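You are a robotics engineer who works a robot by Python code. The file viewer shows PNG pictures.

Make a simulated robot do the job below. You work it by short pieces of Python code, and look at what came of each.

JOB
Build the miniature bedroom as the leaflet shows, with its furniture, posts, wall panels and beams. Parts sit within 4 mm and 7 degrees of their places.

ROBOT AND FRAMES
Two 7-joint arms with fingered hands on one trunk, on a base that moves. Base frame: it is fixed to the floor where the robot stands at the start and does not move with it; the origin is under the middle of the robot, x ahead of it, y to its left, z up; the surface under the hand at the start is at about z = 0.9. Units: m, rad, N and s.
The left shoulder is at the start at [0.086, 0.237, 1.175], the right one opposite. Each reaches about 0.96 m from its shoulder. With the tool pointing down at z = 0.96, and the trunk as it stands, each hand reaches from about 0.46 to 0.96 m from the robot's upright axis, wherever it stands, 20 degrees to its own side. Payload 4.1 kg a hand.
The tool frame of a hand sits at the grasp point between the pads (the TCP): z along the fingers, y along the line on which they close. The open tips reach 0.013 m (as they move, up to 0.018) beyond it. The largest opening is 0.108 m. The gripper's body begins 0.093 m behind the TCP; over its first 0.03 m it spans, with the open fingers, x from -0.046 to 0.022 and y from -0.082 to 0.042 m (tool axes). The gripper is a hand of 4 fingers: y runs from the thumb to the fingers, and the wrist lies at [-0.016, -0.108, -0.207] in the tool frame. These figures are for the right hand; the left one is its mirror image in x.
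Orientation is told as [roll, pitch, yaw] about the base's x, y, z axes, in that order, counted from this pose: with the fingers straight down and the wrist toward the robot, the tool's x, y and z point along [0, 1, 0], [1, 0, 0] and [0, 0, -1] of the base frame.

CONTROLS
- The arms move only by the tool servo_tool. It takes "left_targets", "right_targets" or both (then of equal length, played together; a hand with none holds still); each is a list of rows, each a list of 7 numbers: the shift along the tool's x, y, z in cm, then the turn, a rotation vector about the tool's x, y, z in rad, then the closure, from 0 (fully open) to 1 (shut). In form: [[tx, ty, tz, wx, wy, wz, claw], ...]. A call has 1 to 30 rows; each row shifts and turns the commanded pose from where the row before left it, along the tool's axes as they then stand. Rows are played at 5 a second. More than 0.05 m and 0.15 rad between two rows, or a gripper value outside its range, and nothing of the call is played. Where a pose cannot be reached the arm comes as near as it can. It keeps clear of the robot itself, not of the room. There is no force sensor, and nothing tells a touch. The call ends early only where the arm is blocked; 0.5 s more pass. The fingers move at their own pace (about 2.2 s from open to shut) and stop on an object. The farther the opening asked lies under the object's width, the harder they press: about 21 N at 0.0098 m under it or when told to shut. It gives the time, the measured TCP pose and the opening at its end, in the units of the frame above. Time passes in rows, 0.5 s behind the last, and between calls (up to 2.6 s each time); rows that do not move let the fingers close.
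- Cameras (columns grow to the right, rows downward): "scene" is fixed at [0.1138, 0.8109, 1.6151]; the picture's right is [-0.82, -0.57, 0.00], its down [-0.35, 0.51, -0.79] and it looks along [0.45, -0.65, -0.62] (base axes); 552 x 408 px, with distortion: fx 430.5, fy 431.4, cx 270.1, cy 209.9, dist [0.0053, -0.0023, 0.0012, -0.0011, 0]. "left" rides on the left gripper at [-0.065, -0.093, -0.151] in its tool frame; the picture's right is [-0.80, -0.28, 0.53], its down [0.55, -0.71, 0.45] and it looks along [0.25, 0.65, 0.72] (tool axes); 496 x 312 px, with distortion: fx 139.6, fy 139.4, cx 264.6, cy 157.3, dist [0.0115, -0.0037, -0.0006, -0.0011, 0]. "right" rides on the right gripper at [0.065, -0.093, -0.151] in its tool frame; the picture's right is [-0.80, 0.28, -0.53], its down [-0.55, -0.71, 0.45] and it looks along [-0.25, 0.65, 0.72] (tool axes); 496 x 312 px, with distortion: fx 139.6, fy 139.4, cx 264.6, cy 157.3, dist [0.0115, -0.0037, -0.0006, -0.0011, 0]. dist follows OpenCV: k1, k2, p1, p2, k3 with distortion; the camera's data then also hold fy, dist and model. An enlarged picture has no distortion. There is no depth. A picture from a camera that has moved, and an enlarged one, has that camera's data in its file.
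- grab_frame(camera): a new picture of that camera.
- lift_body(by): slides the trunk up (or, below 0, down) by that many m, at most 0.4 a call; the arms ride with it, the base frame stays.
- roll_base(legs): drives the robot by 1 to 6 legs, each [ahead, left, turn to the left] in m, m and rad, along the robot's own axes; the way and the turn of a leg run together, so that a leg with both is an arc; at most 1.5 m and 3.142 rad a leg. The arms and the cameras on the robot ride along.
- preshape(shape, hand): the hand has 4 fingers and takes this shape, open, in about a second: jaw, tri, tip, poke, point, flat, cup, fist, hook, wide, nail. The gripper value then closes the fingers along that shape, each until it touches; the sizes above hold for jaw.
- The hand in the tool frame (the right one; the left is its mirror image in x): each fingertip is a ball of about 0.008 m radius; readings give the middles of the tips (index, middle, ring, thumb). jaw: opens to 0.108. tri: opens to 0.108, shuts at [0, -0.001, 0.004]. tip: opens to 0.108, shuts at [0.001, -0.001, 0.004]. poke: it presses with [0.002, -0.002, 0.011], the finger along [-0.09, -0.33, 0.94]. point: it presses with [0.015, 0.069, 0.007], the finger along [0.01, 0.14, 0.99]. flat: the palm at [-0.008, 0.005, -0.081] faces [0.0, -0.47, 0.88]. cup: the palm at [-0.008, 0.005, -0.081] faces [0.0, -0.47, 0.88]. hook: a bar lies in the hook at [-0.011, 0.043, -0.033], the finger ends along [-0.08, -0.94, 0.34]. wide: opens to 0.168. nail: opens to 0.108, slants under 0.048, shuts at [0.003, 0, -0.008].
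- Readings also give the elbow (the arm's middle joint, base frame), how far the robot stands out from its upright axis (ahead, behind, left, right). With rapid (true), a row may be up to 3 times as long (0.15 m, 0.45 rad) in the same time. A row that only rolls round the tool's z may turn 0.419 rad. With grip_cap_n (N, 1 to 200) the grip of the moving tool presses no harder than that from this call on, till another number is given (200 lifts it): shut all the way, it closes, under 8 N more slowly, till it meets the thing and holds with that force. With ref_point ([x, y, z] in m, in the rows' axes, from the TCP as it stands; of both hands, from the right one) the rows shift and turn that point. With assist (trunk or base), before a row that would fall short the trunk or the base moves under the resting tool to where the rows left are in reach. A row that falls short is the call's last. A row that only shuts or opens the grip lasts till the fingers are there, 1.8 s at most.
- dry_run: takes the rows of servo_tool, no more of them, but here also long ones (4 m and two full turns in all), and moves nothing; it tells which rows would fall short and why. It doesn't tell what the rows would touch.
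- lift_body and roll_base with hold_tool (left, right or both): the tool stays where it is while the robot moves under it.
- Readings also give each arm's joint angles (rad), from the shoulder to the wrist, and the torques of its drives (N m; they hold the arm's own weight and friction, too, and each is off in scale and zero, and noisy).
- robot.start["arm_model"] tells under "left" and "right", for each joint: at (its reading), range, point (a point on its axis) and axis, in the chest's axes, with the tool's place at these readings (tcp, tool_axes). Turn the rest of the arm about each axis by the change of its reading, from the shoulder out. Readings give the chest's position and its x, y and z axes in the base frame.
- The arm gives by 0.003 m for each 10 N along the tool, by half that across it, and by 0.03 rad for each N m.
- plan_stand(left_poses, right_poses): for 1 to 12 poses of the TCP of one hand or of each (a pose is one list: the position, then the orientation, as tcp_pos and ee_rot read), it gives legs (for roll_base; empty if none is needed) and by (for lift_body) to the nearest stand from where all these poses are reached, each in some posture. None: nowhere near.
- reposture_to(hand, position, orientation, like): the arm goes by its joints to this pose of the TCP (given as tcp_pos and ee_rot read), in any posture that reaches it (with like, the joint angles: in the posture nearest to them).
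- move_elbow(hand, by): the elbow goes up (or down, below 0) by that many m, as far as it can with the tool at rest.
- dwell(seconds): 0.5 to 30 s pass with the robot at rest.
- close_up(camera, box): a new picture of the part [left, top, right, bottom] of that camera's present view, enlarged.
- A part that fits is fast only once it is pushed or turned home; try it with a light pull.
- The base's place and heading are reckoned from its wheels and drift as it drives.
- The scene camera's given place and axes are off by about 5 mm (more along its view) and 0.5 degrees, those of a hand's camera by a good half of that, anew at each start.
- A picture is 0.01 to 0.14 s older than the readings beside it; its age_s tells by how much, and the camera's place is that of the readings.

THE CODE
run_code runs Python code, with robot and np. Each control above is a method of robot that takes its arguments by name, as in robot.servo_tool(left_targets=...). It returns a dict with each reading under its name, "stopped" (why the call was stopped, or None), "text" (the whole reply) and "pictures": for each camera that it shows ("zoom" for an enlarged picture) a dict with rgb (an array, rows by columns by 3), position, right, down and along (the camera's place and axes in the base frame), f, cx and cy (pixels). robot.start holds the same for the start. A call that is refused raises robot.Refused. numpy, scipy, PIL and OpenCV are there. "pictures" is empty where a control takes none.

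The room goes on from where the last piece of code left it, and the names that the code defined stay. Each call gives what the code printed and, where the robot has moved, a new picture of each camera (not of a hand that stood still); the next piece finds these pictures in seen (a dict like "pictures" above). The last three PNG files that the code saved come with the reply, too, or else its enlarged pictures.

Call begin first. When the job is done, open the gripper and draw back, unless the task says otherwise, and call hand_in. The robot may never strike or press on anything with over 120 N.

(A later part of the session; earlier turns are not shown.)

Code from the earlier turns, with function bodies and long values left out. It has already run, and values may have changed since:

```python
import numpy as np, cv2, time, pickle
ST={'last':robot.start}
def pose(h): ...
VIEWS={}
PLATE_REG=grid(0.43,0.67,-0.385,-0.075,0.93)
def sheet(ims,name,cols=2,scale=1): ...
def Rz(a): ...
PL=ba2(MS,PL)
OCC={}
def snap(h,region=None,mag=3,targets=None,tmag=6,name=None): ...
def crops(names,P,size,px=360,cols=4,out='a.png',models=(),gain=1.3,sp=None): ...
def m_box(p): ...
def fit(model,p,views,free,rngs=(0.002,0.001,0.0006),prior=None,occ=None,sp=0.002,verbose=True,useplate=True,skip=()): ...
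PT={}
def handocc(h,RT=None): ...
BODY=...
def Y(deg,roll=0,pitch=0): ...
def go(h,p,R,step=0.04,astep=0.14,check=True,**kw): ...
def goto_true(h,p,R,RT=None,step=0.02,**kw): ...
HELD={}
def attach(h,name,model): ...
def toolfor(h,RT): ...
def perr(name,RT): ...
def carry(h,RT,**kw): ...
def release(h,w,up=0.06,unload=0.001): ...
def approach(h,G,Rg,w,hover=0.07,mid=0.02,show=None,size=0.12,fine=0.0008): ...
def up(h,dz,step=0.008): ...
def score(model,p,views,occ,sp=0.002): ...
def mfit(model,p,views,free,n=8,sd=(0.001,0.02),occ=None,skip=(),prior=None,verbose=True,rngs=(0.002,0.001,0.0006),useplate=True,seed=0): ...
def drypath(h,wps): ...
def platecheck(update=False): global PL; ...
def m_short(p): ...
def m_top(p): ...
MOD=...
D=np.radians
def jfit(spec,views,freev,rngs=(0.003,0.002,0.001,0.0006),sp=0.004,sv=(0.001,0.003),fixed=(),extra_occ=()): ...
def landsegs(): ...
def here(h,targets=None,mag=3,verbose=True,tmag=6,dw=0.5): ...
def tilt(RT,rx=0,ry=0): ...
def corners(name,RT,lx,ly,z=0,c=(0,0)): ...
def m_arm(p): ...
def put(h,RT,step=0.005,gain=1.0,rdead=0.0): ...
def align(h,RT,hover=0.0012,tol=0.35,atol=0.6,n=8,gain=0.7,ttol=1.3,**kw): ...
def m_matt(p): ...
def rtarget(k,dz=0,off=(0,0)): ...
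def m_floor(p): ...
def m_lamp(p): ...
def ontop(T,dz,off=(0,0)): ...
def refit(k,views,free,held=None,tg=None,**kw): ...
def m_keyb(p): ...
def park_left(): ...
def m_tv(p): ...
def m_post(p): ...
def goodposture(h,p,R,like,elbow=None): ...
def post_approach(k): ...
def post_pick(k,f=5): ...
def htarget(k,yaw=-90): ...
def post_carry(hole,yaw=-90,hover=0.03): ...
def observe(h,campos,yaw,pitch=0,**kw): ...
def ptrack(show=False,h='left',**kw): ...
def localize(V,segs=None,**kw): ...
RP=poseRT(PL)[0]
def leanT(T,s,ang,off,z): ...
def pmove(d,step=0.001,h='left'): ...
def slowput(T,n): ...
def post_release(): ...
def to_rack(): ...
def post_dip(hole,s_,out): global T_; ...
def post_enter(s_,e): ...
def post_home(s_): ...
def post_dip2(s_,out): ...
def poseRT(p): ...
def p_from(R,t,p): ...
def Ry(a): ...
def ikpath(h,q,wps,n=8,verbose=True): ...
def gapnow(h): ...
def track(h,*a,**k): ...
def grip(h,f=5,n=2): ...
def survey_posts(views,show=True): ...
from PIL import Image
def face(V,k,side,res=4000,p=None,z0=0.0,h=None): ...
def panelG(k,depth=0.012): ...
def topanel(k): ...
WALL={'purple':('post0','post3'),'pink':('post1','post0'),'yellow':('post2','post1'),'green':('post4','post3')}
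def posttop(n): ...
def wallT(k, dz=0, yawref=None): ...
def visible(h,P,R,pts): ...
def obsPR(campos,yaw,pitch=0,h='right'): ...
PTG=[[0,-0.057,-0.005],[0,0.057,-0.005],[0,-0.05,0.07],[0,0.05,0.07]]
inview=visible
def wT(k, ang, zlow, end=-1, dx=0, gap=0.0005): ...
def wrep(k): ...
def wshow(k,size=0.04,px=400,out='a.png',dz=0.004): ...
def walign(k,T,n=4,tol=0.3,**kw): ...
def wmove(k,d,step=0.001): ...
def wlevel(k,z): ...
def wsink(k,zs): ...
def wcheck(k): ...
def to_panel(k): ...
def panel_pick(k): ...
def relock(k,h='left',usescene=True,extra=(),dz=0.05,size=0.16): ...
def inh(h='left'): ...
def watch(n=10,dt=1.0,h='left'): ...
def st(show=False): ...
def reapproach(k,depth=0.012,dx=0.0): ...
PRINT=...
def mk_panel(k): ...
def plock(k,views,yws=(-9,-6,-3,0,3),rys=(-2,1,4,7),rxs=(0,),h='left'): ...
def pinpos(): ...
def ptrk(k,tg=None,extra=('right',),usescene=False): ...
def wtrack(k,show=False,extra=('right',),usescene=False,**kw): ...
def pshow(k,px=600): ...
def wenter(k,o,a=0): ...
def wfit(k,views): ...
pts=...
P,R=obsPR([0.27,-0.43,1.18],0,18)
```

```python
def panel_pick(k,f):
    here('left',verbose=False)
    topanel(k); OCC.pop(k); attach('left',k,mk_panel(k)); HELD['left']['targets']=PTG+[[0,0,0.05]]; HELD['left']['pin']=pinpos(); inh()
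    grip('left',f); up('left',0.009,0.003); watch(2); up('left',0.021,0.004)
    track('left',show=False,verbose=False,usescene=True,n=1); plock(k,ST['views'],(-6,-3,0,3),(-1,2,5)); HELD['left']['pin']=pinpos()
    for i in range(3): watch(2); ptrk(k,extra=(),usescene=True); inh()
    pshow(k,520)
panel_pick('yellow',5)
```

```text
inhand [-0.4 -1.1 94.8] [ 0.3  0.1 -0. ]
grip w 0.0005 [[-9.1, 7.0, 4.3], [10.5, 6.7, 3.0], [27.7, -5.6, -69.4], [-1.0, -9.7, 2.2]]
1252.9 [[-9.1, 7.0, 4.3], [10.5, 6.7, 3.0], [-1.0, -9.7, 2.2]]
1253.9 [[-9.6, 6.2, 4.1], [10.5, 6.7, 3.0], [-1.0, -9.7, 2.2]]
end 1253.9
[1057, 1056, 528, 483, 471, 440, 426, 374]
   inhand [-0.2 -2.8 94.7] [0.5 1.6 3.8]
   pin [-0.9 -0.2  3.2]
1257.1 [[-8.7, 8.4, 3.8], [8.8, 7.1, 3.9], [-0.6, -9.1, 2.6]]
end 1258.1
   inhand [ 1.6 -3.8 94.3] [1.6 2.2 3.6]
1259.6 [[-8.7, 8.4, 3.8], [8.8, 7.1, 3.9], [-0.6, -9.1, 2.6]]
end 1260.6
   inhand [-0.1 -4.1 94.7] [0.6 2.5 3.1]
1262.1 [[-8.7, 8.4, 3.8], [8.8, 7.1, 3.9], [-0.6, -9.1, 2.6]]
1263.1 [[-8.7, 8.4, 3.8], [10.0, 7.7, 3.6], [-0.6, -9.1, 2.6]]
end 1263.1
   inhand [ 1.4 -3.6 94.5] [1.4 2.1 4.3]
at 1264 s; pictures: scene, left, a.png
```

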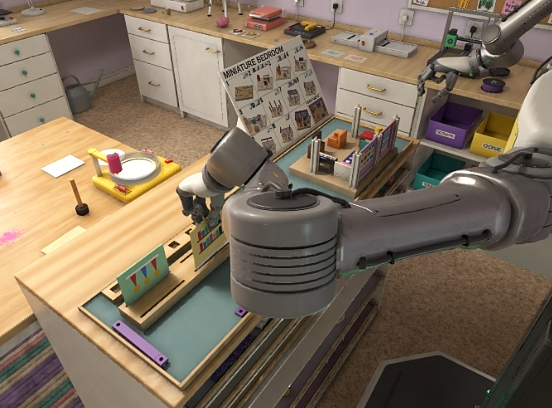

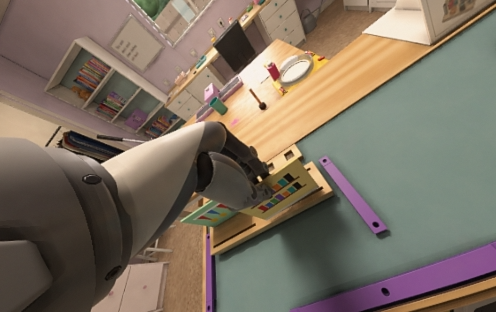

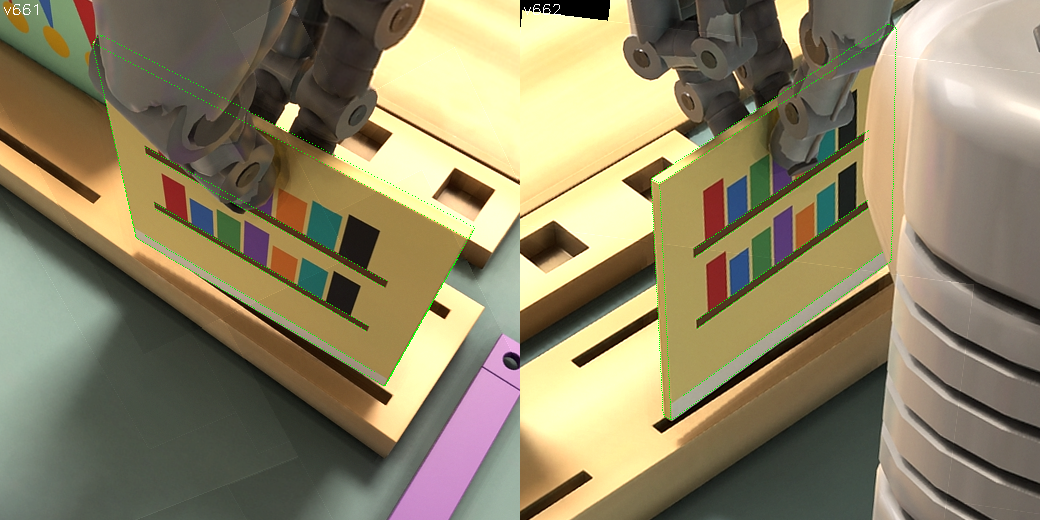

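```python
grip('left',12)
for i in range(4): ptrk('yellow',extra=(),usescene=True); inh(); watch(2)
pshow('yellow',480)
```

```text
grip w 0.0004 [[-9.2, 7.1, 4.1], [9.1, 6.2, 3.3], [26.6, -4.9, -70.8], [-0.9, -8.4, 3.3]]
   inhand [ 1.7 -4.5 94.4] [1.8 2.9 4.6]
1267.2 [[-9.5, 6.1, 4.5], [9.1, 6.2, 3.3], [-0.9, -8.4, 3.3]]
end 1268.2
   inhand [ 3.4 -5.5 94.5] [2.9 3.3 4.1]
1269.7 [[-9.5, 6.1, 4.5], [9.1, 6.2, 3.3], [-0.9, -8.4, 3.3]]
1270.7 [[-8.1, 6.9, 3.9], [9.1, 6.2, 3.3], [-0.8, -8.2, 2.9]]
end 1270.7
   inhand [ 2.6 -5.2 94.4] [2.3 3.2 4.6]
1272.2 [[-8.1, 6.9, 3.9], [9.1, 6.2, 3.3], [-0.8, -8.2, 2.9]]
1273.2 [[-8.1, 6.9, 3.9], [9.1, 5.9, 3.1], [-0.8, -8.2, 2.9]]
end 1273.2
   inhand [ 4.6 -5.2 94.7] [3.7 3.  4.1]
1274.7 [[-10.1, 6.7, 4.3], [10.5, 6.0, 4.0], [-0.8, -8.2, 2.9]]
end 1275.7
at 1276 s; pictures: scene, a.png
```

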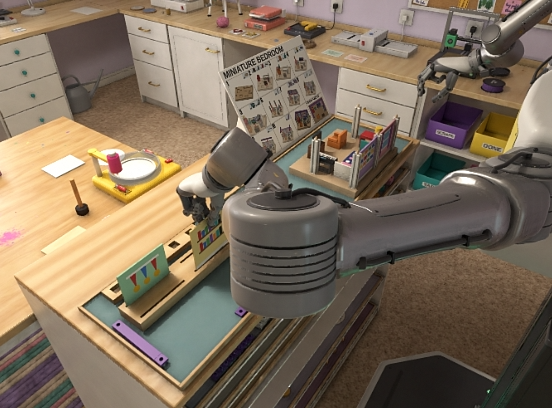

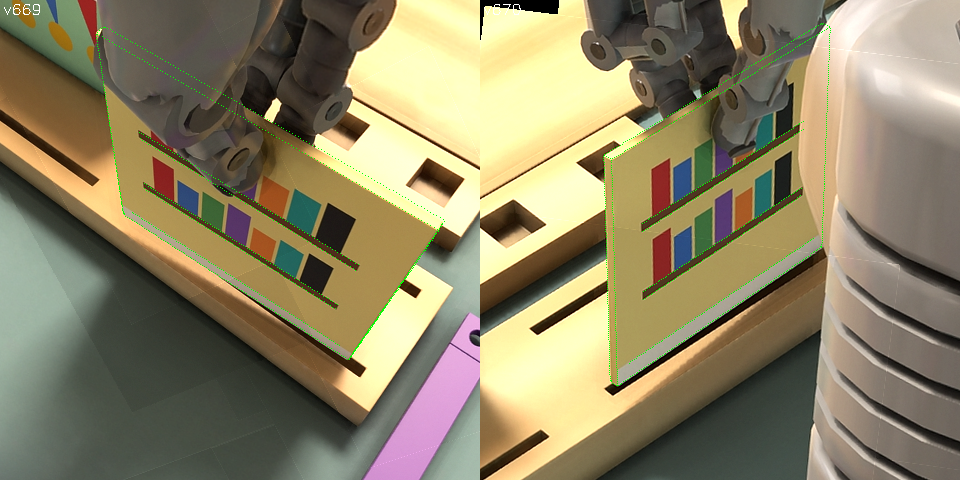

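```python
grip('left',6,n=0); ptrk('yellow',extra=(),usescene=True); inh()
WALL['yellow']=('post2','post1'); WALL['green']=('post4','post3')
def wallT(k,dz=0):
    a,b=[posttop(n) for n in WALL[k]]; y=b-a; y[2]=0; y/=np.linalg.norm(y); R=np.array([np.cross(y,[0,0,1.]),y,[0,0,1.]]).T
    return R,(a+b)/2+[0,0,dz]
WALL['yellow']=('post1','post2'); WALL['green']=('post3','post4')   # panel's +y toward world +x: hand yaw -92
WT={k:wallT(k) for k in WALL}; print(np.degrees(np.arctan2(WT['yellow'][0][1,0],WT['yellow'][0][0,0])))
up('left',0.06,0.008)
T=wlevel('yellow',0.04); p,R=toolfor('left',T); print(p)
Rh=Rz(D(45))@R
print(drypath('left',[([0.58,0.16,1.14],Rh),([0.56,0.02,p[2]],R),(p,R)]))
go('left',[0.58,0.16,1.14],Rh,step=0.02,astep=0.1); go('left',[0.56,0.02,p[2]],R,step=0.02,astep=0.1); ST['left_RT']=(R,np.array([0.56,0.02,p[2]]))
ptrk('yellow',extra=()); inh(); pshow('yellow',480)
```

```text
grip w 0.0 [[-10.1, 6.7, 4.3], [9.4, 6.0, 4.5], [26.6, -4.9, -70.8], [-0.8, -8.2, 2.9]]
   inhand [ 3.2 -5.6 94.7] [2.6 3.2 3.8]
-91.99277986991494
[ 0.5135 -0.3551  1.1713]
every row is in reach
left at [0.583  0.1587 1.1398] err mm [ 3.  -1.3 -0.2] rot err [ 0.0036 -0.0032 -0.0023] w 0.0 t 1281.3
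   q [1.735, 1.368, -1.585, 2.22, 1.613, -0.67, 0.394]
left at [0.5595 0.0216 1.1705] err mm [-0.5     1.6    -0.8322] rot err [-0.0001  0.0022 -0.0003] w 0.0008 t 1284.2
   q [1.693, 0.981, -1.274, 1.871, 2.234, -0.991, -0.501]
loc v673 inl 508 / 1620 med 0.436 dv [-0.731   0.816   1.0823  2.3382 -3.9283 -2.7421]
relock 533 [-0.7  0.3  4. ]
[535, 535, 535, 535, 535, 372, 316, 311]
   inhand [ 2.4 -3.5 95.4] [2.1 2.3 3.4]
   pin [-0.7  0.3  4. ]
   inhand [ 2.4 -3.5 95.4] [2.1 2.3 3.4]
at 1285 s; pictures: scene, left, a.png
```

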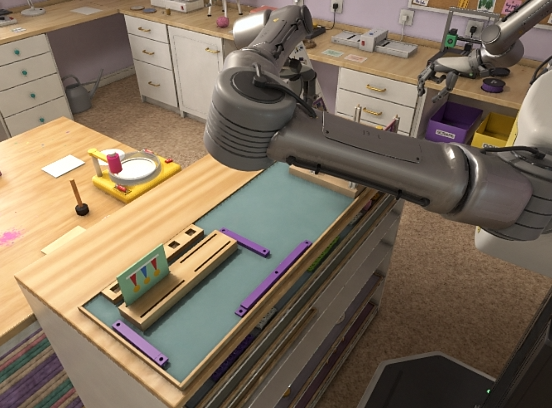

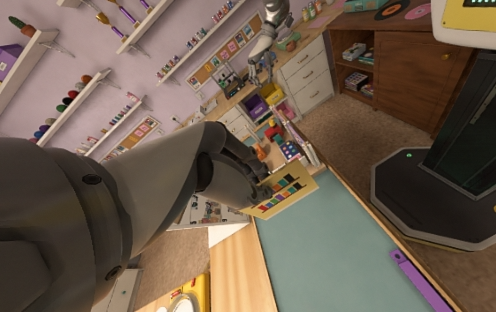

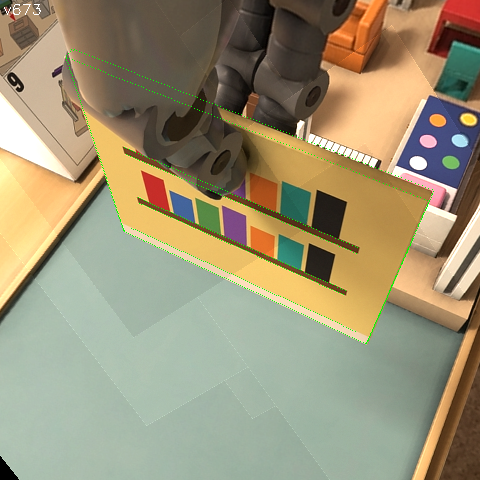

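```python
T=wlevel('yellow',0.04); carry('left',T,step=0.02); wtrack('yellow')
put('left',wT('yellow',3,0.014)); o,w=wtrack('yellow'); pshow('yellow'); wshow('yellow',0.05,450,out='b.png')
```

```text
left at [ 0.5111 -0.3547  1.1736] err mm [-2.4042 -0.1999  1.6839] rot err [-0.0008  0.0014 -0.0031] w 0.0012 t 1289.7
   q [1.974, 0.106, -1.318, 1.211, 2.08, -0.881, -0.208]
s933 A(dx,gap,z) [-0.71 -2.35 42.28] B [-0.31  3.55 41.07] rot [-0.6  -0.13 -0.2 ] inhand [ 2.2 -4.2 94.2]
s935 A(dx,gap,z) [-2.63  0.94 15.49] B [-2.1   0.43 21.71] rot [ 3.11  0.92 -0.24] inhand [ 2.  -5.3 93.7]
at 1292 s; pictures: scene, left, a.png, b.png
```

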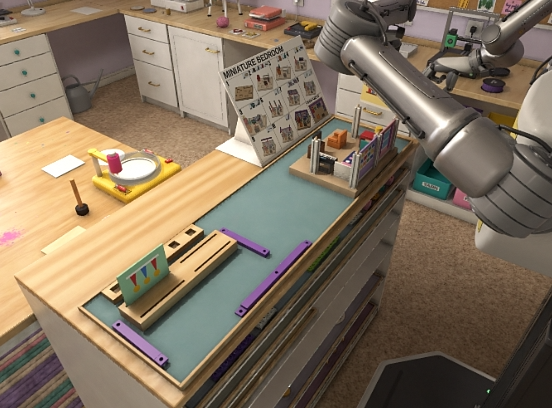

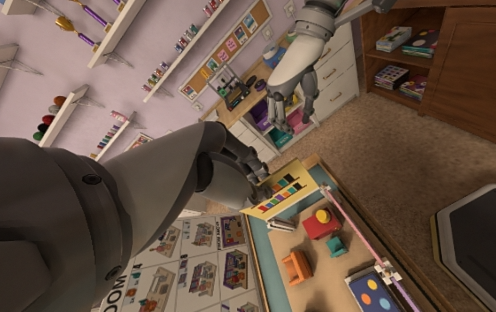

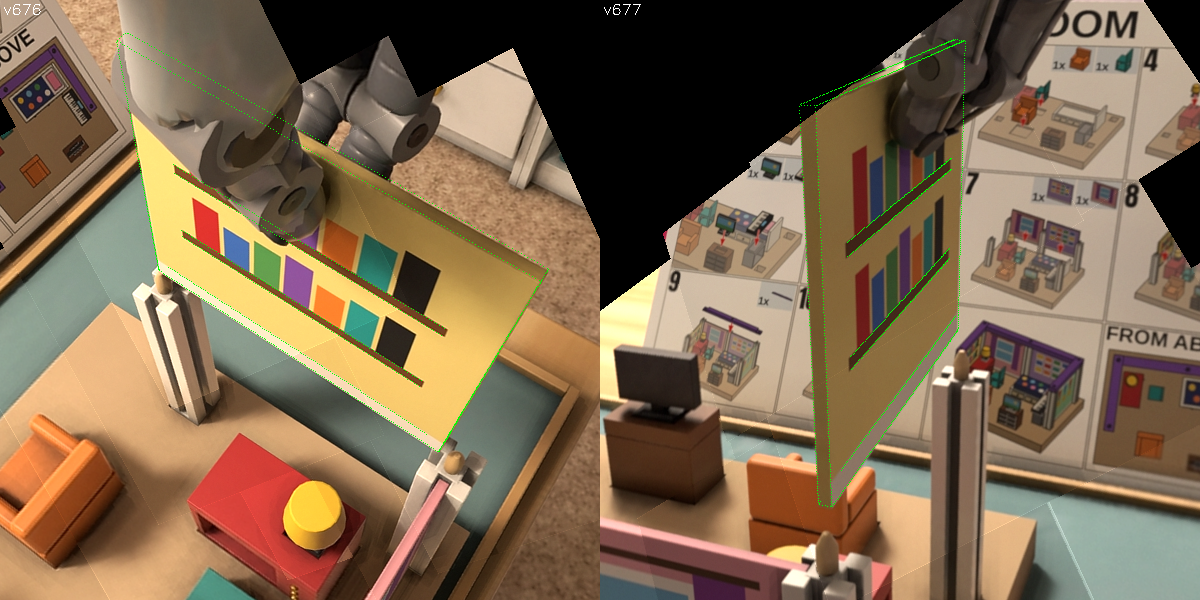

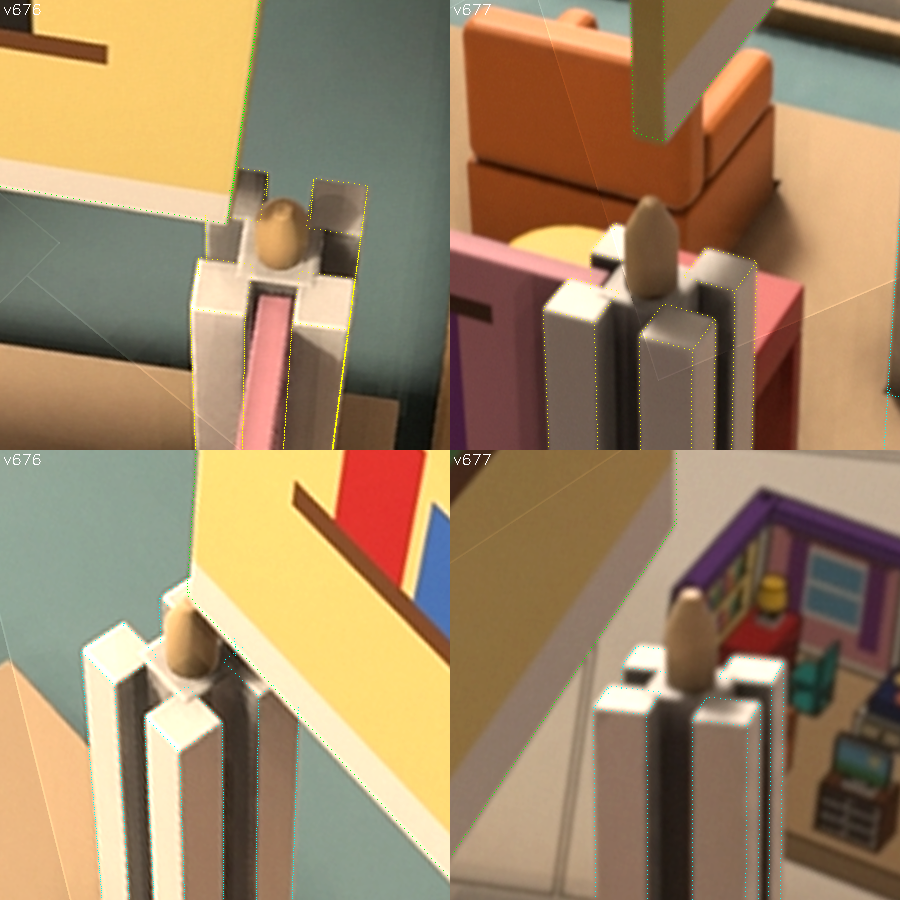

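```python
def wenter(k,o):
    for it in range(10):
        if o[0,2]<-1.5: break
        ok=abs(o[0,0])<0.42 and 0.35<o[0,1]<2.6
        if ok and -0.3<o[0,2]<2.5: wmove(k,[-o[0,0]*0.5,(1.3-o[0,1])*0.4,-o[0,2]-2.8])
        else: wmove(k,[-o[0,0]*0.8,(1.4-o[0,1])*0.8,1.2-o[0,2]],step=0.002)
        o,w=wtrack(k)
    else:
        if o[0,2]>-1.5: print('first corner not in'); return o,False
    for it in range(8):
        if o[1,2]<-1.5: return o,True
        if o[0,2]>-1.2: print('first corner came out'); return o,False
        ok=abs(o[1,0])<0.5 and o[1,1]>0.25
        if ok and -0.3<o[1,2]<2.6: wmove(k,[-o[1,0]*0.6,(o[1,1]-1.1)*0.5,-o[1,2]-2.8])
        else:
            big=abs(o[1,0]-o[0,0])>0.7
            dyaw=(o[1,0]-o[0,0])/115; R,t=ST['left_RT']; Rp,tp=poseRT(PT[k]); dR=Rz(dyaw*0.85) if big else np.eye(3)
            d=np.array([-(o[:,0].mean() if big else o[1,0])*0.85,(o[1,1]-1.1)*0.8,1.0-o[1,2]])/1000
            goto_true('left',tp+dR@(t-tp)+WT[k][0]@d,dR@R,step=0.0015)
        o,w=wtrack(k)
    return o,o[1,2]<-1.5
wmove('yellow',[-o[:,0].mean(),0.4,-9],step=0.003); o,w=wtrack('yellow')
o,ok=wenter('yellow',o); print(ok); wshow('yellow',0.04,450)
```

```text
s1019 A(dx,gap,z) [0.59 2.3  6.03] B [ 1.02 -0.9  12.71] rot [ 3.33  1.08 -0.19] inhand [ 2.  -5.4 93.4]
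s945 A(dx,gap,z) [-0.66  0.5   1.  ] B [-0.24  0.89  7.59] rot [ 3.29  1.07 -0.18] inhand [ 2.  -5.4 93.7]
s947 A(dx,gap,z) [0.44 1.5  0.78] B [ 1.01 -0.11  7.36] rot [ 3.28  0.68 -0.27] inhand [ 2.1 -4.8 93.6]
s961 A(dx,gap,z) [0.42 1.49 0.67] B [ 0.9  -0.1   7.28] rot [ 3.29  0.78 -0.22] inhand [ 2.1 -4.8 93.7]
s921 A(dx,gap,z) [-0.27  1.67 -2.64] B [ 0.06 -0.28  3.88] rot [ 3.25  0.98 -0.14] inhand [ 2.  -5.4 93.6]
s998 A(dx,gap,z) [-0.61  0.71 -5.56] B [-0.21  0.68  1.02] rot [ 3.28  0.94 -0.17] inhand [ 2.  -5.1 93.7]
s941 A(dx,gap,z) [ 0.04  0.8  -9.33] B [ 0.28  0.6  -2.43] rot [ 3.44  0.74 -0.1 ] inhand [ 2.4 -4.9 93.5]
True
at 1303 s; pictures: scene, left, a.png
```

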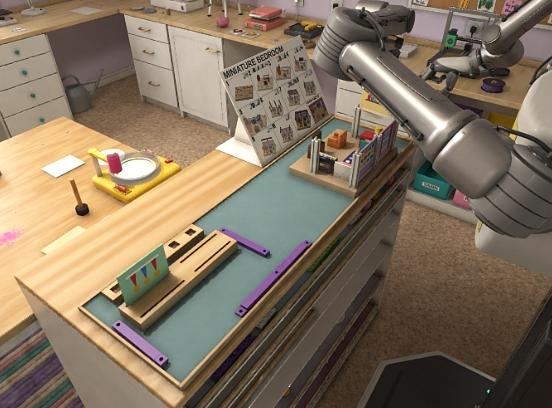

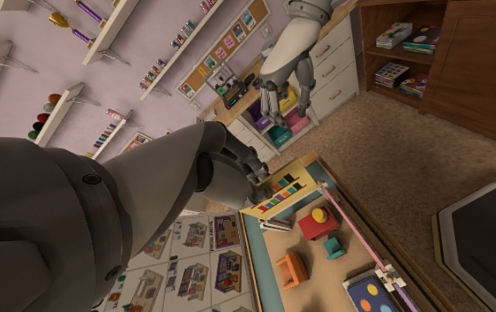

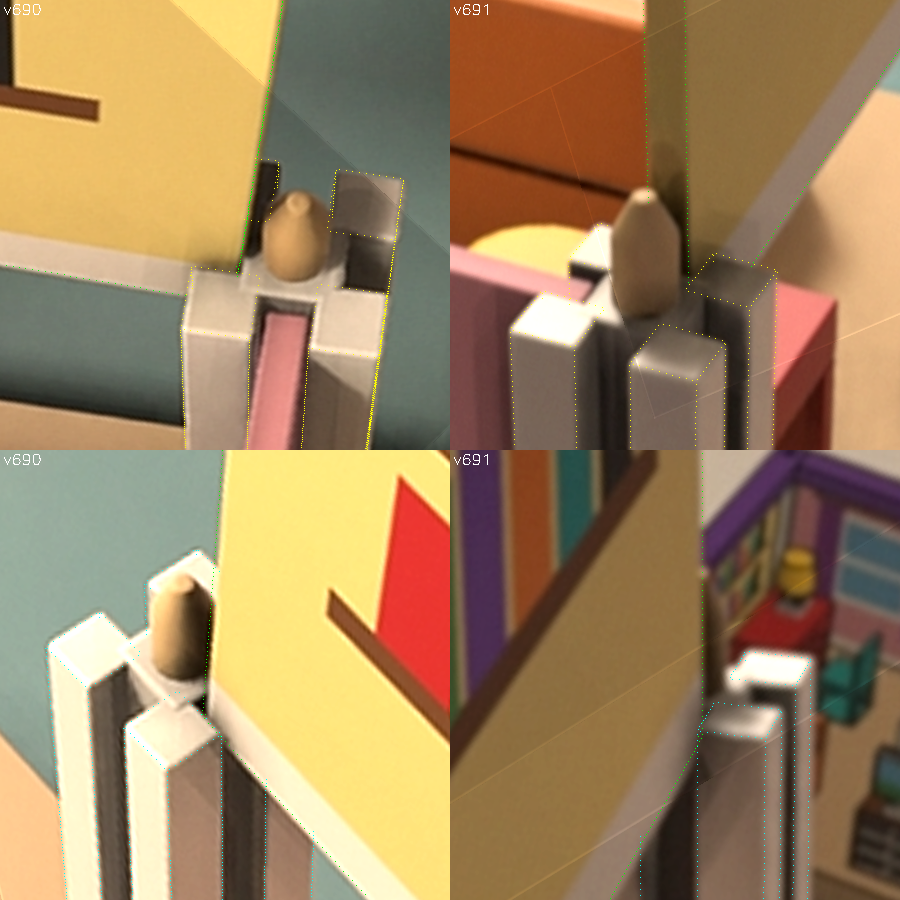

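```python
def wlevelin(k,o):
    slowput(wT(k,1.8,min(o[0,2]/1000-0.001,-0.009),gap=0.0003),4); o,w=wtrack(k)
    if o[1,2]>-3.5: return o,False
    slowput(wlevel(k,-0.014),5); o,w=wtrack(k); return o,np.abs(o[:,2]+14).max()<2.5
def wdown(k,o,zs):
    for z in zs:
        R,t=WT[k]; Rp,tp=poseRT(PT[k]); c=R.T@(tp+Rp@[0,0,0.05]-t)*1000; cp=R.T@(tp+Rp@[0,0,0.0915]-t)*1000
        wmove(k,[-0.7*cp[0],-0.7*c[1],z-o[:,2].mean()],step=0.003); o,w=wtrack(k)
        if abs(o[:,2].mean()-max(z,-104.6))>2.2 or np.abs(w).max()>1.6: print('STOP'); return o,False
    return o,True
o,ok=wlevelin('yellow',o)
if ok: o,ok=wdown('yellow',o,[-28,-45,-65,-85])
pshow('yellow')
```

```text
s901 A(dx,gap,z) [ -0.26   0.54 -10.77] B [-0.53  0.73 -6.85] rot [ 1.95 -0.11  0.13] inhand [ 2.4 -4.8 93.5]
s905 A(dx,gap,z) [ -0.21   0.21 -13.94] B [ -0.4    0.99 -13.98] rot [-0.02  0.49  0.09] inhand [ 2.2 -5.4 93.8]
s794 A(dx,gap,z) [  0.48   0.32 -28.37] B [  0.26   0.88 -27.79] rot [0.29 0.21 0.11] inhand [ 2.8 -5.  93.9]
s779 A(dx,gap,z) [ -0.45   1.35 -45.22] B [ -0.51  -0.15 -45.  ] rot [0.11 0.18 0.03] inhand [ 2.5 -4.8 93.5]
s687 A(dx,gap,z) [  0.34   1.31 -64.12] B [ -0.05  -0.11 -63.77] rot [0.18 0.36 0.2 ] inhand [ 2.5 -5.8 93.5]
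s569 A(dx,gap,z) [ -0.08   0.64 -85.73] B [ -0.37   0.57 -84.76] rot [0.49 0.17 0.14] inhand [ 3.2 -5.  94. ]
at 1317 s; pictures: scene, left, a.png
```

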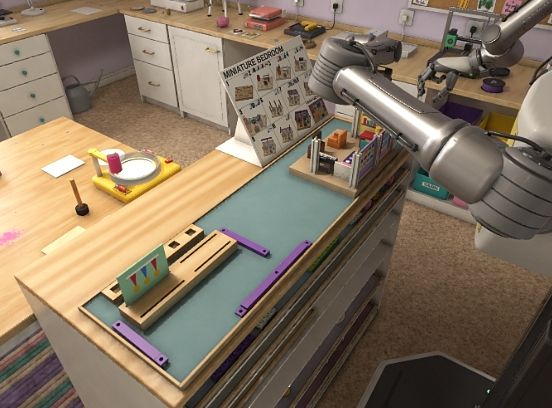

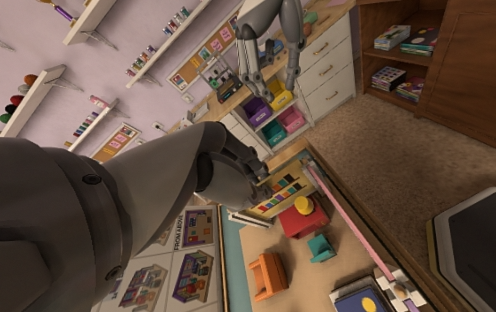

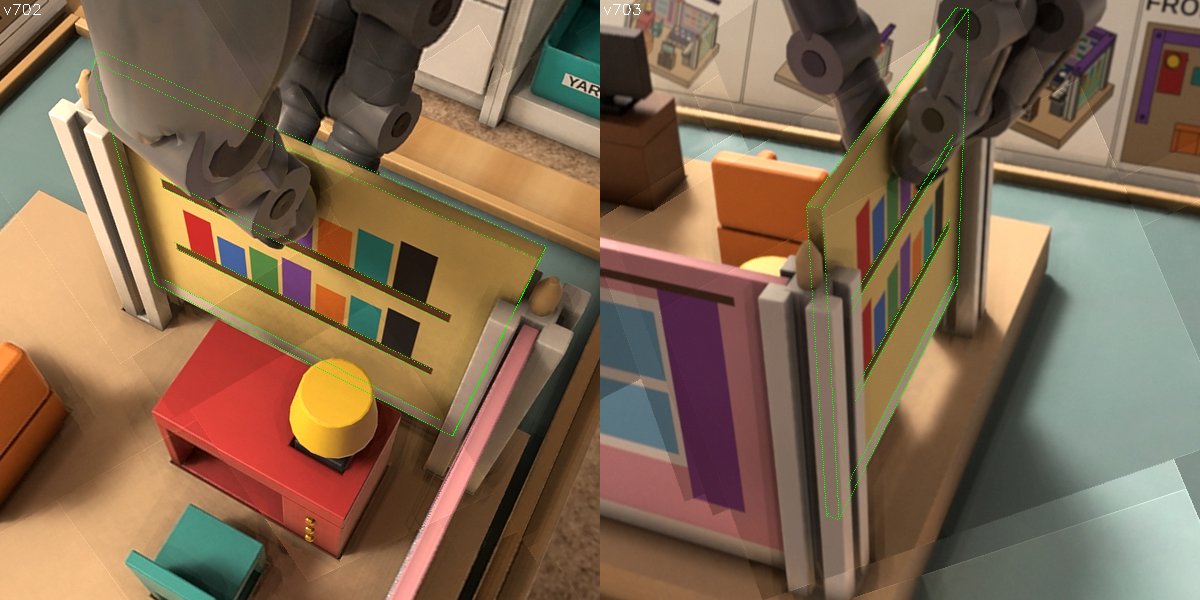

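```python
o,ok=wdown('yellow',o,[-100,-106])
if o[:,2].max()<-103.5:
    release('left',0.016,up=0.06,unload=0.0005)
    def wcheck(k):
        tg=[posttop(n) for n in WALL[k]]+[WT[k][1]+[0,0,-0.09],WT[k][1]+[0,0,-0.04]]
        here('left',tg,verbose=False); V=snap('right',PLATE_REG,4,tg); V['poly']=BODY['right']; oc=[handocc('left'),handocc('right')]; localize(V,occ=oc,verbose=False)
        views=[ST['left_V'],V]; ST['views']=views; wfit(k,views)
        crops(views,WT[k][1]+[0,0,-0.04],0.18,600,2,models=[mk_panel(k)(PT[k])])
    wcheck('yellow'); platecheck()
```

```text
s488 A(dx,gap,z) [   0.43    1.02 -100.95] B [  -0.      0.18 -100.25] rot [ 0.35 -0.11  0.21] inhand [ 3.4 -4.6 94.2]
relock 449 [-6.4 -0.2  2.6]
[463, 454, 450, 446, 382, 346, 344, 268]
   inhand [ 6.6 -6.8 94. ] [1.9 3.5 3.4]
   pin [ 3.8 -1.1  2.8]
s461 A(dx,gap,z) [  -2.33    4.72 -104.74] B [  -2.65   -3.52 -104.75] rot [-0.01  0.98  0.16] inhand [ 6.6 -6.8 94. ]
  ERR mm [-0.23 -0.48  1.08] deg [0.09 0.06 0.08]
plate shift mm 0.03 0.08 deg -0.014
at 1325 s; pictures: scene, left, a.png
```

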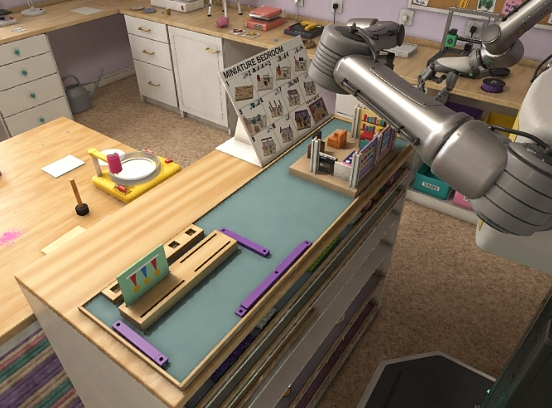

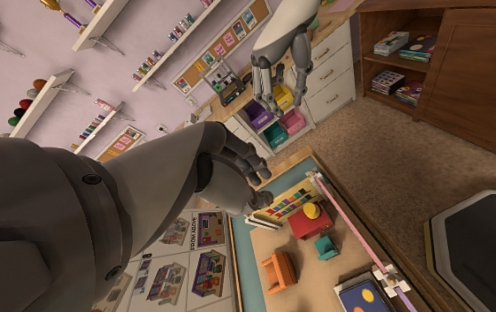

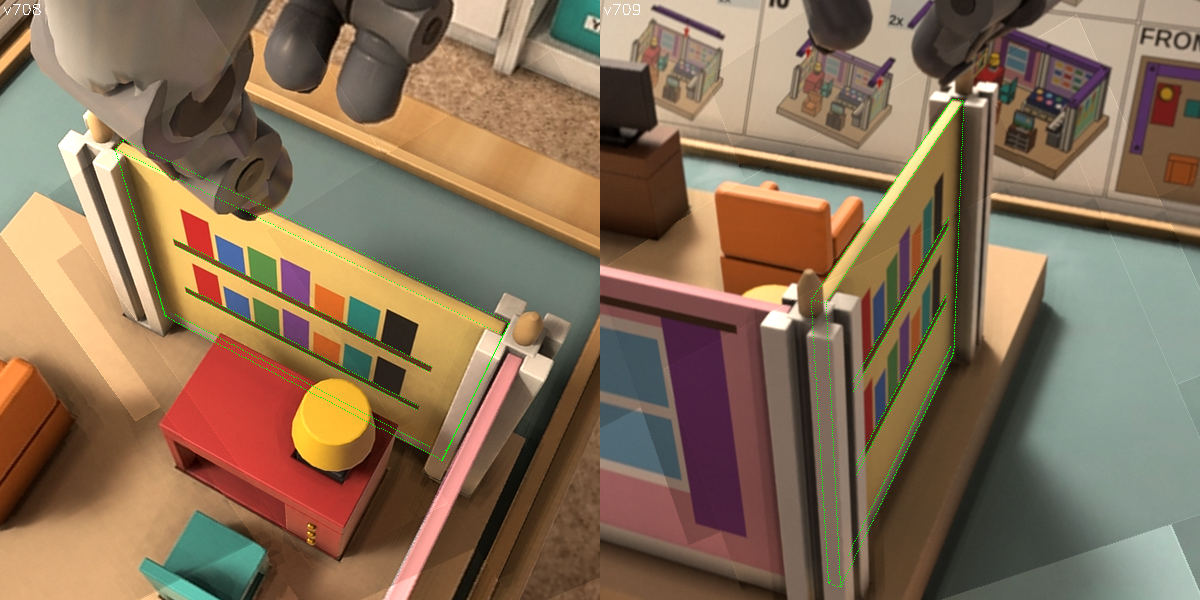

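```python
pp=lambda a,b,z: poseRT(PL)[1]+RP@[a,b,z]
tg=[pp(-0.092,-0.11,0.002),pp(-0.092,-0.015,0.002),pp(-0.075,-0.127,0.002),pp(0.02,-0.127,0.002),pp(-0.09,-0.12,0.105),pp(-0.09,0,0.105),pp(0.03,-0.125,0.105),pp(-0.092,0.015,0.002)]
V=snap('right',PLATE_REG,4,tg); V['poly']=BODY['right']; localize(V,occ=[handocc('left'),handocc('right')])
ims=[]
for P in tg: ims+=crops([V],P,0.04,380,out=None,gain=1.6)
sheet(ims,'a.png',4)
```

```text
loc v711 inl 647 / 881 med 0.108 dv [ 0.0048  0.4883 -0.159  -2.511  -0.2227  0.7756]
at 1325 s; pictures: a.png
```

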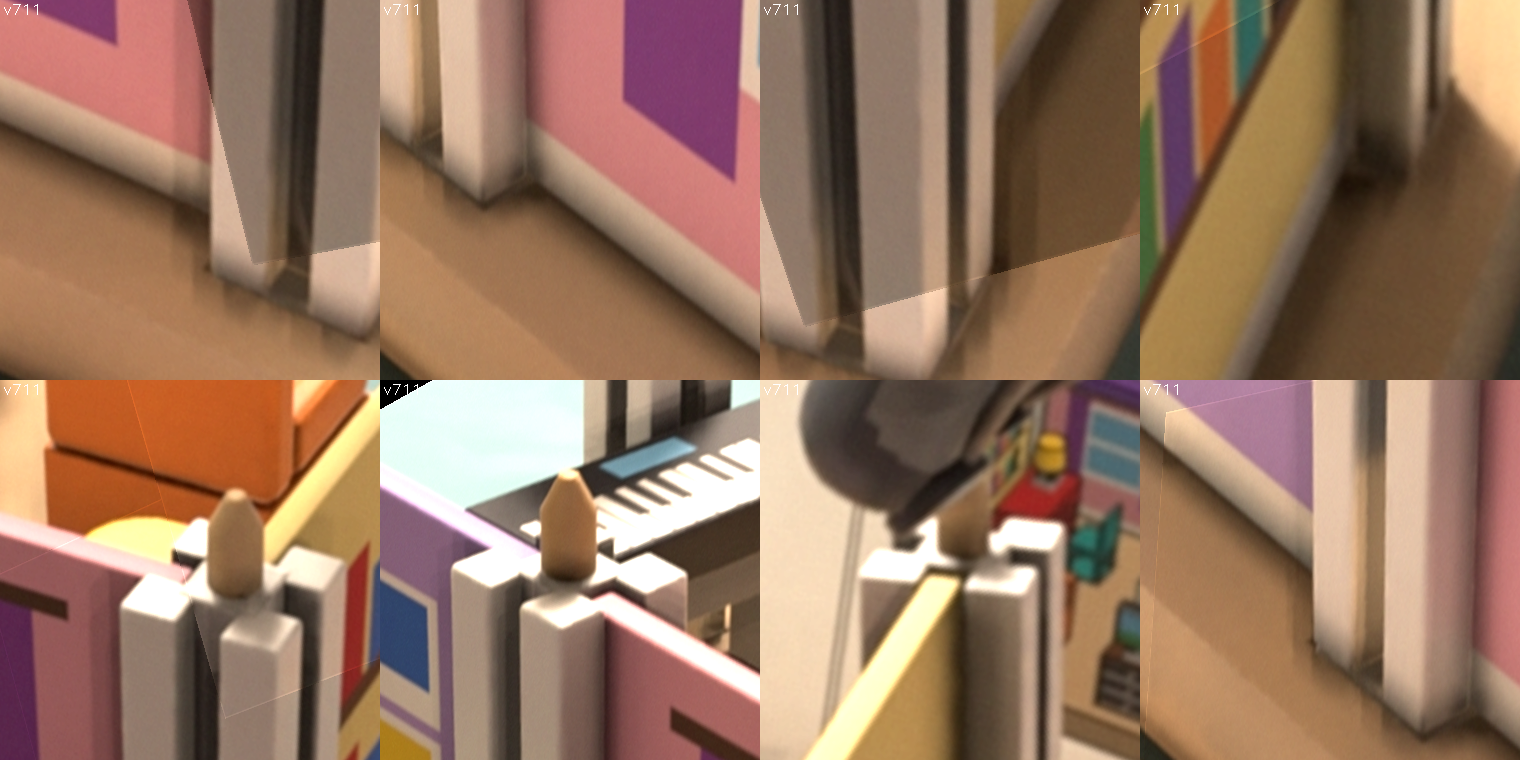

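```python
p,R=pose('left'); go('left',[p[0],p[1],1.14],R,verbose=False); go('left',[0.56,0.02,1.15],Y(-80),verbose=False); go('left',[0.60,0.28,1.12],Y(-20),verbose=False)
G,Rg=panelG('green'); approach('left',G,Rg,0.017,hover=0.06,mid=0.025,show=[MOD['green'](PT['green'])],size=0.16)
pts=[posttop('post3'),posttop('post4'),posttop('post3')+[0,0,0.12],posttop('post4')+[0,0,0.12]]
for cp,yw,pt in [([0.25,-0.20,1.19],0,18),([0.26,-0.25,1.19],10,18),([0.27,-0.30,1.19],20,18),([0.27,-0.36,1.19],30,18)]:
    P,R=obsPR(cp,yw,pt); print(P.round(3),yw,pt,inview('right',P,R,pts),drypath('right',[(P,R)])[:90])
```

```text
q [1.92, 0.098, -1.353, 1.255, 2.012, -0.822, -0.18]
   q [1.836, 1.021, -1.538, 2.047, 1.965, -0.724, -0.091]
   q [1.824, 1.517, -1.862, 2.244, 1.23, -0.747, 0.934]
left at [0.6544 0.4655 1.0661] err mm [-2.4368  0.0968 -0.8543] rot err [-0.0068  0.0043  0.0037] w 0.0163 t 1332.8
   q [1.693, 1.581, -1.955, 1.909, 1.271, -0.618, 0.843]
mid err [ 1.0335  1.3655 24.8298]
err [ 0.6759 -0.048   2.2205] [-0.0996 -0.1537 -0.3568]
err [0.2905 0.4335 0.2524] [-0.086  -0.091   0.1541]
[ 0.385 -0.265  1.075] 0 18 (array([ 0.25, -0.2 ,  1.19]), [111.0, 83.0, 37.0, 51.0]) right hand would fall short: row 2, 3, 4, 5, 6, 7, 8, 9, 10, 11, 12, 13, 14, 15, 16, 17, 1
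[ 0.404 -0.291  1.075] 10 18 (array([ 0.26, -0.25,  1.19]), [105.0, 77.0, 32.0, 53.0]) right hand would fall short: row 2, 3, 4, 5, 6, 7, 8, 9, 10, 11, 12, 13, 14, 15, 16, 17, 1
[ 0.419 -0.315  1.075] 20 18 (array([ 0.27, -0.3 ,  1.19]), [98.0, 70.0, 30.0, 57.0]) right hand would fall short: row 3, 5, 7, 9, 11, 13, 15, 17, 20, 22, 24, 27, 30 (row 3: jo
[ 0.42  -0.349  1.075] 30 18 (array([ 0.27, -0.36,  1.19]), [92.0, 63.0, 32.0, 62.0]) right hand would fall short: row 7, 11, 15, 23 (row 7: joint 4, 5 at its end (1 is at the
at 1338 s; pictures: scene, left, a.png
```

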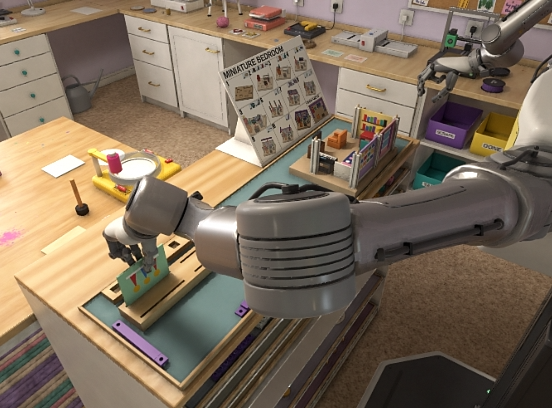

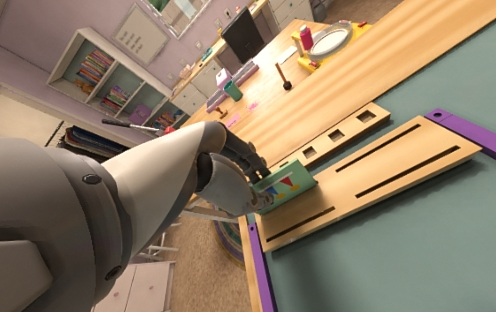

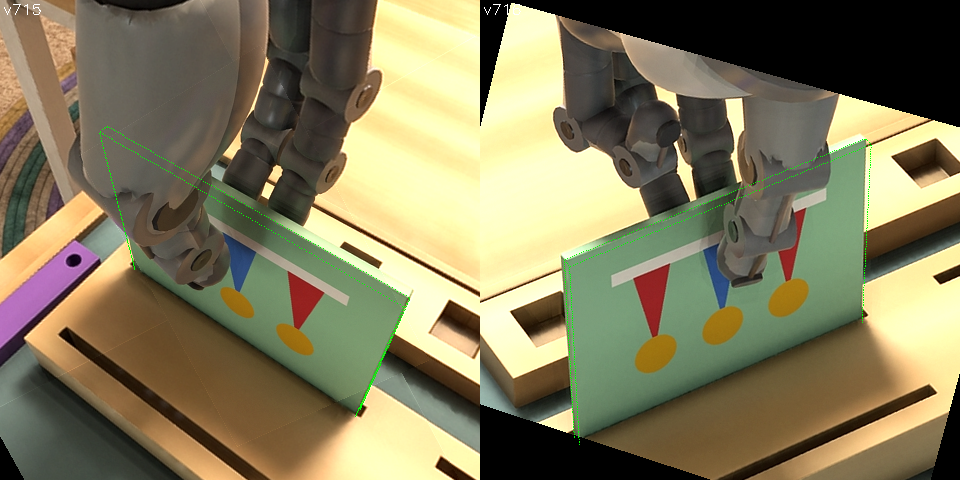

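```python
topanel('green'); views=[ST['left_V'],ST['scene_V']]
best=[]
for ry in (0,2,4,6):
    p=dict(PT['green']); p['ry']=D(ry); p['x']-=0.001*ry/5
    q=fit(m_box,p,views,'x y z yaw rx ry'.split(),(0.003,0.002,0.001,0.0006),{a:(p[a],0.001) for a in 'xyz'},[handocc('left')],0.003,False,skip=('green',))
    best.append((score(m_box,q,views,[handocc('left'),OCC['rack']]),q))
best.sort(key=lambda b:-b[0]); print([int(b[0]) for b in best]); q=best[0][1]; print({k:round(q[k]*1000,1) for k in 'xyz'},np.degrees([q['yaw'],q['rx'],q['ry']]))
PT['green']=q; OCC['green']=m_box(q)[1][0]
crops(views,G+[0,0,-0.02],0.16,520,2,models=[m_box(q)])
im=np.hstack([face(ST['scene_V'],'green',-1,p=q),face(ST['left_V'],'green',-1,p=q)]); Image.fromarray(im).save('b.png')
# when did it lean?
old=[n for n,V in VIEWS.items() if V['cam']=='scene' and n in('v500','v502','v554','v653')]
crops(['S1']+old,[0.656,0.465,0.98],0.16,300,5,out='c.png',models=[m_box(q)]);
```

```text
[412, 410, 226, 226]
{'x': 655.3, 'y': 465.4, 'z': 911.9} [-2.1632  0.0802  2.1411]
at 1338 s; pictures: a.png, b.png, c.png
```

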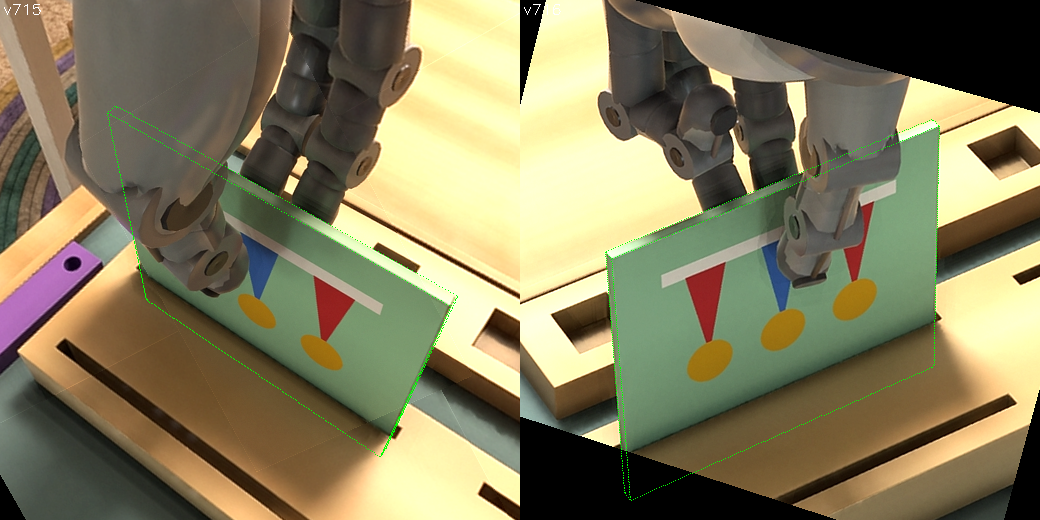

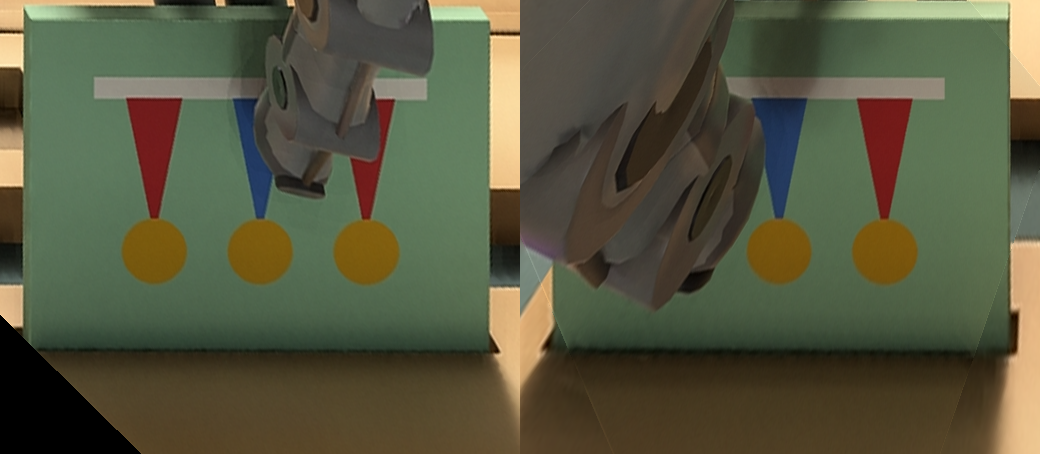

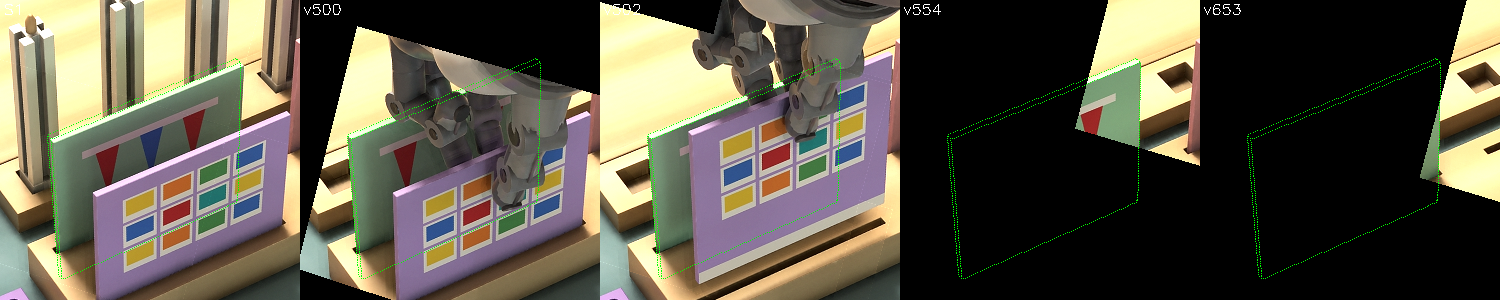

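```python
PRINT['green']=[(-0.0416,0.0416,-0.01975,-0.01425)]
for cp,yw,pt in [([0.29,-0.40,1.19],35,18),([0.30,-0.44,1.19],40,18),([0.33,-0.48,1.19],45,18)]:
    P,R=obsPR(cp,yw,pt); d=drypath('right',[(P,R)]); print(P.round(3),yw,pt,inview('right',P,R,pts),d[:90])
    if d.startswith('every'): go('right',P,R); break
here('left',verbose=False); reapproach('green',dx=0.0008)
def panel_pick2(k,f):
    OCC.pop(k); attach('left',k,mk_panel(k)); HELD['left']['targets']=PTG+[[0,0,0.05]]; HELD['left']['pin']=pinpos(); inh()
    grip('left',f); up('left',0.009,0.003); up('left',0.023,0.004)
    track('left',show=False,verbose=False,usescene=True,n=1); plock(k,ST['views'],(-6,-3,0,3,6),(-1,2,5)); HELD['left']['pin']=pinpos()
    watch(2); ptrk(k,extra=(),usescene=True); inh(); pshow(k,520)
panel_pick2('green',6)
```

```text
[ 0.438 -0.376  1.075] 35 18 (array([ 0.29, -0.4 ,  1.19]), [85.0, 66.0, 27.0, 59.0]) every row is in reach
right at [ 0.4375 -0.3766  1.0755] err mm [-0.458  -0.8509  0.371 ] rot err [-0.0036  0.0001  0.0002] w 0.0255 t 1339.8
   q [0.469, 2.21, -0.778, 2.484, 2.536, -0.024, -0.747]
140:0.15 147:0.16
  x=657.06(0.20) y=464.83(0.04) yaw=-2.22(0.06) ry=1.19(0.12)
err [-0.9382 -0.1602  0.3503] [-0.0906  0.2453  0.068 ]
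err [-0.3613 -0.3772  0.2496] [ 0.1578 -0.1195  0.0508]
   inhand [ 0.2 -2.6 95.5] [-0.1  1.3 -0.1]
grip w 0.0002 [[-9.7, 6.6, 3.6], [8.8, 6.6, 3.7], [27.0, -5.2, -70.6], [-0.3, -8.9, 2.6]]
[485, 481, 430, 419, 416, 412, 410, 372]
   inhand [-0.9 -6.  99.7] [-0.7  4.8 -0.3]
   pin [0.3 1.6 8.5]
1349.4 [[-10.2, 6.2, 3.1], [8.8, 6.6, 3.7], [-0.3, -8.9, 2.6]]
1350.4 [[-9.8, 6.7, 4.9], [8.8, 6.6, 3.7], [-0.3, -8.9, 2.6]]
end 1350.4
relock 566 [ 0.8 -0.4  4.6]
[537, 532, 532, 526, 511, 504, 498, 404]
   inhand [ -0.   -8.1 102.9] [-0.3  6.3 -0. ]
   pin [ 0.5  1.9 12. ]
   inhand [ -0.   -8.1 102.9] [-0.3  6.3 -0. ]
at 1351 s; pictures: scene, right, left, a.png
```

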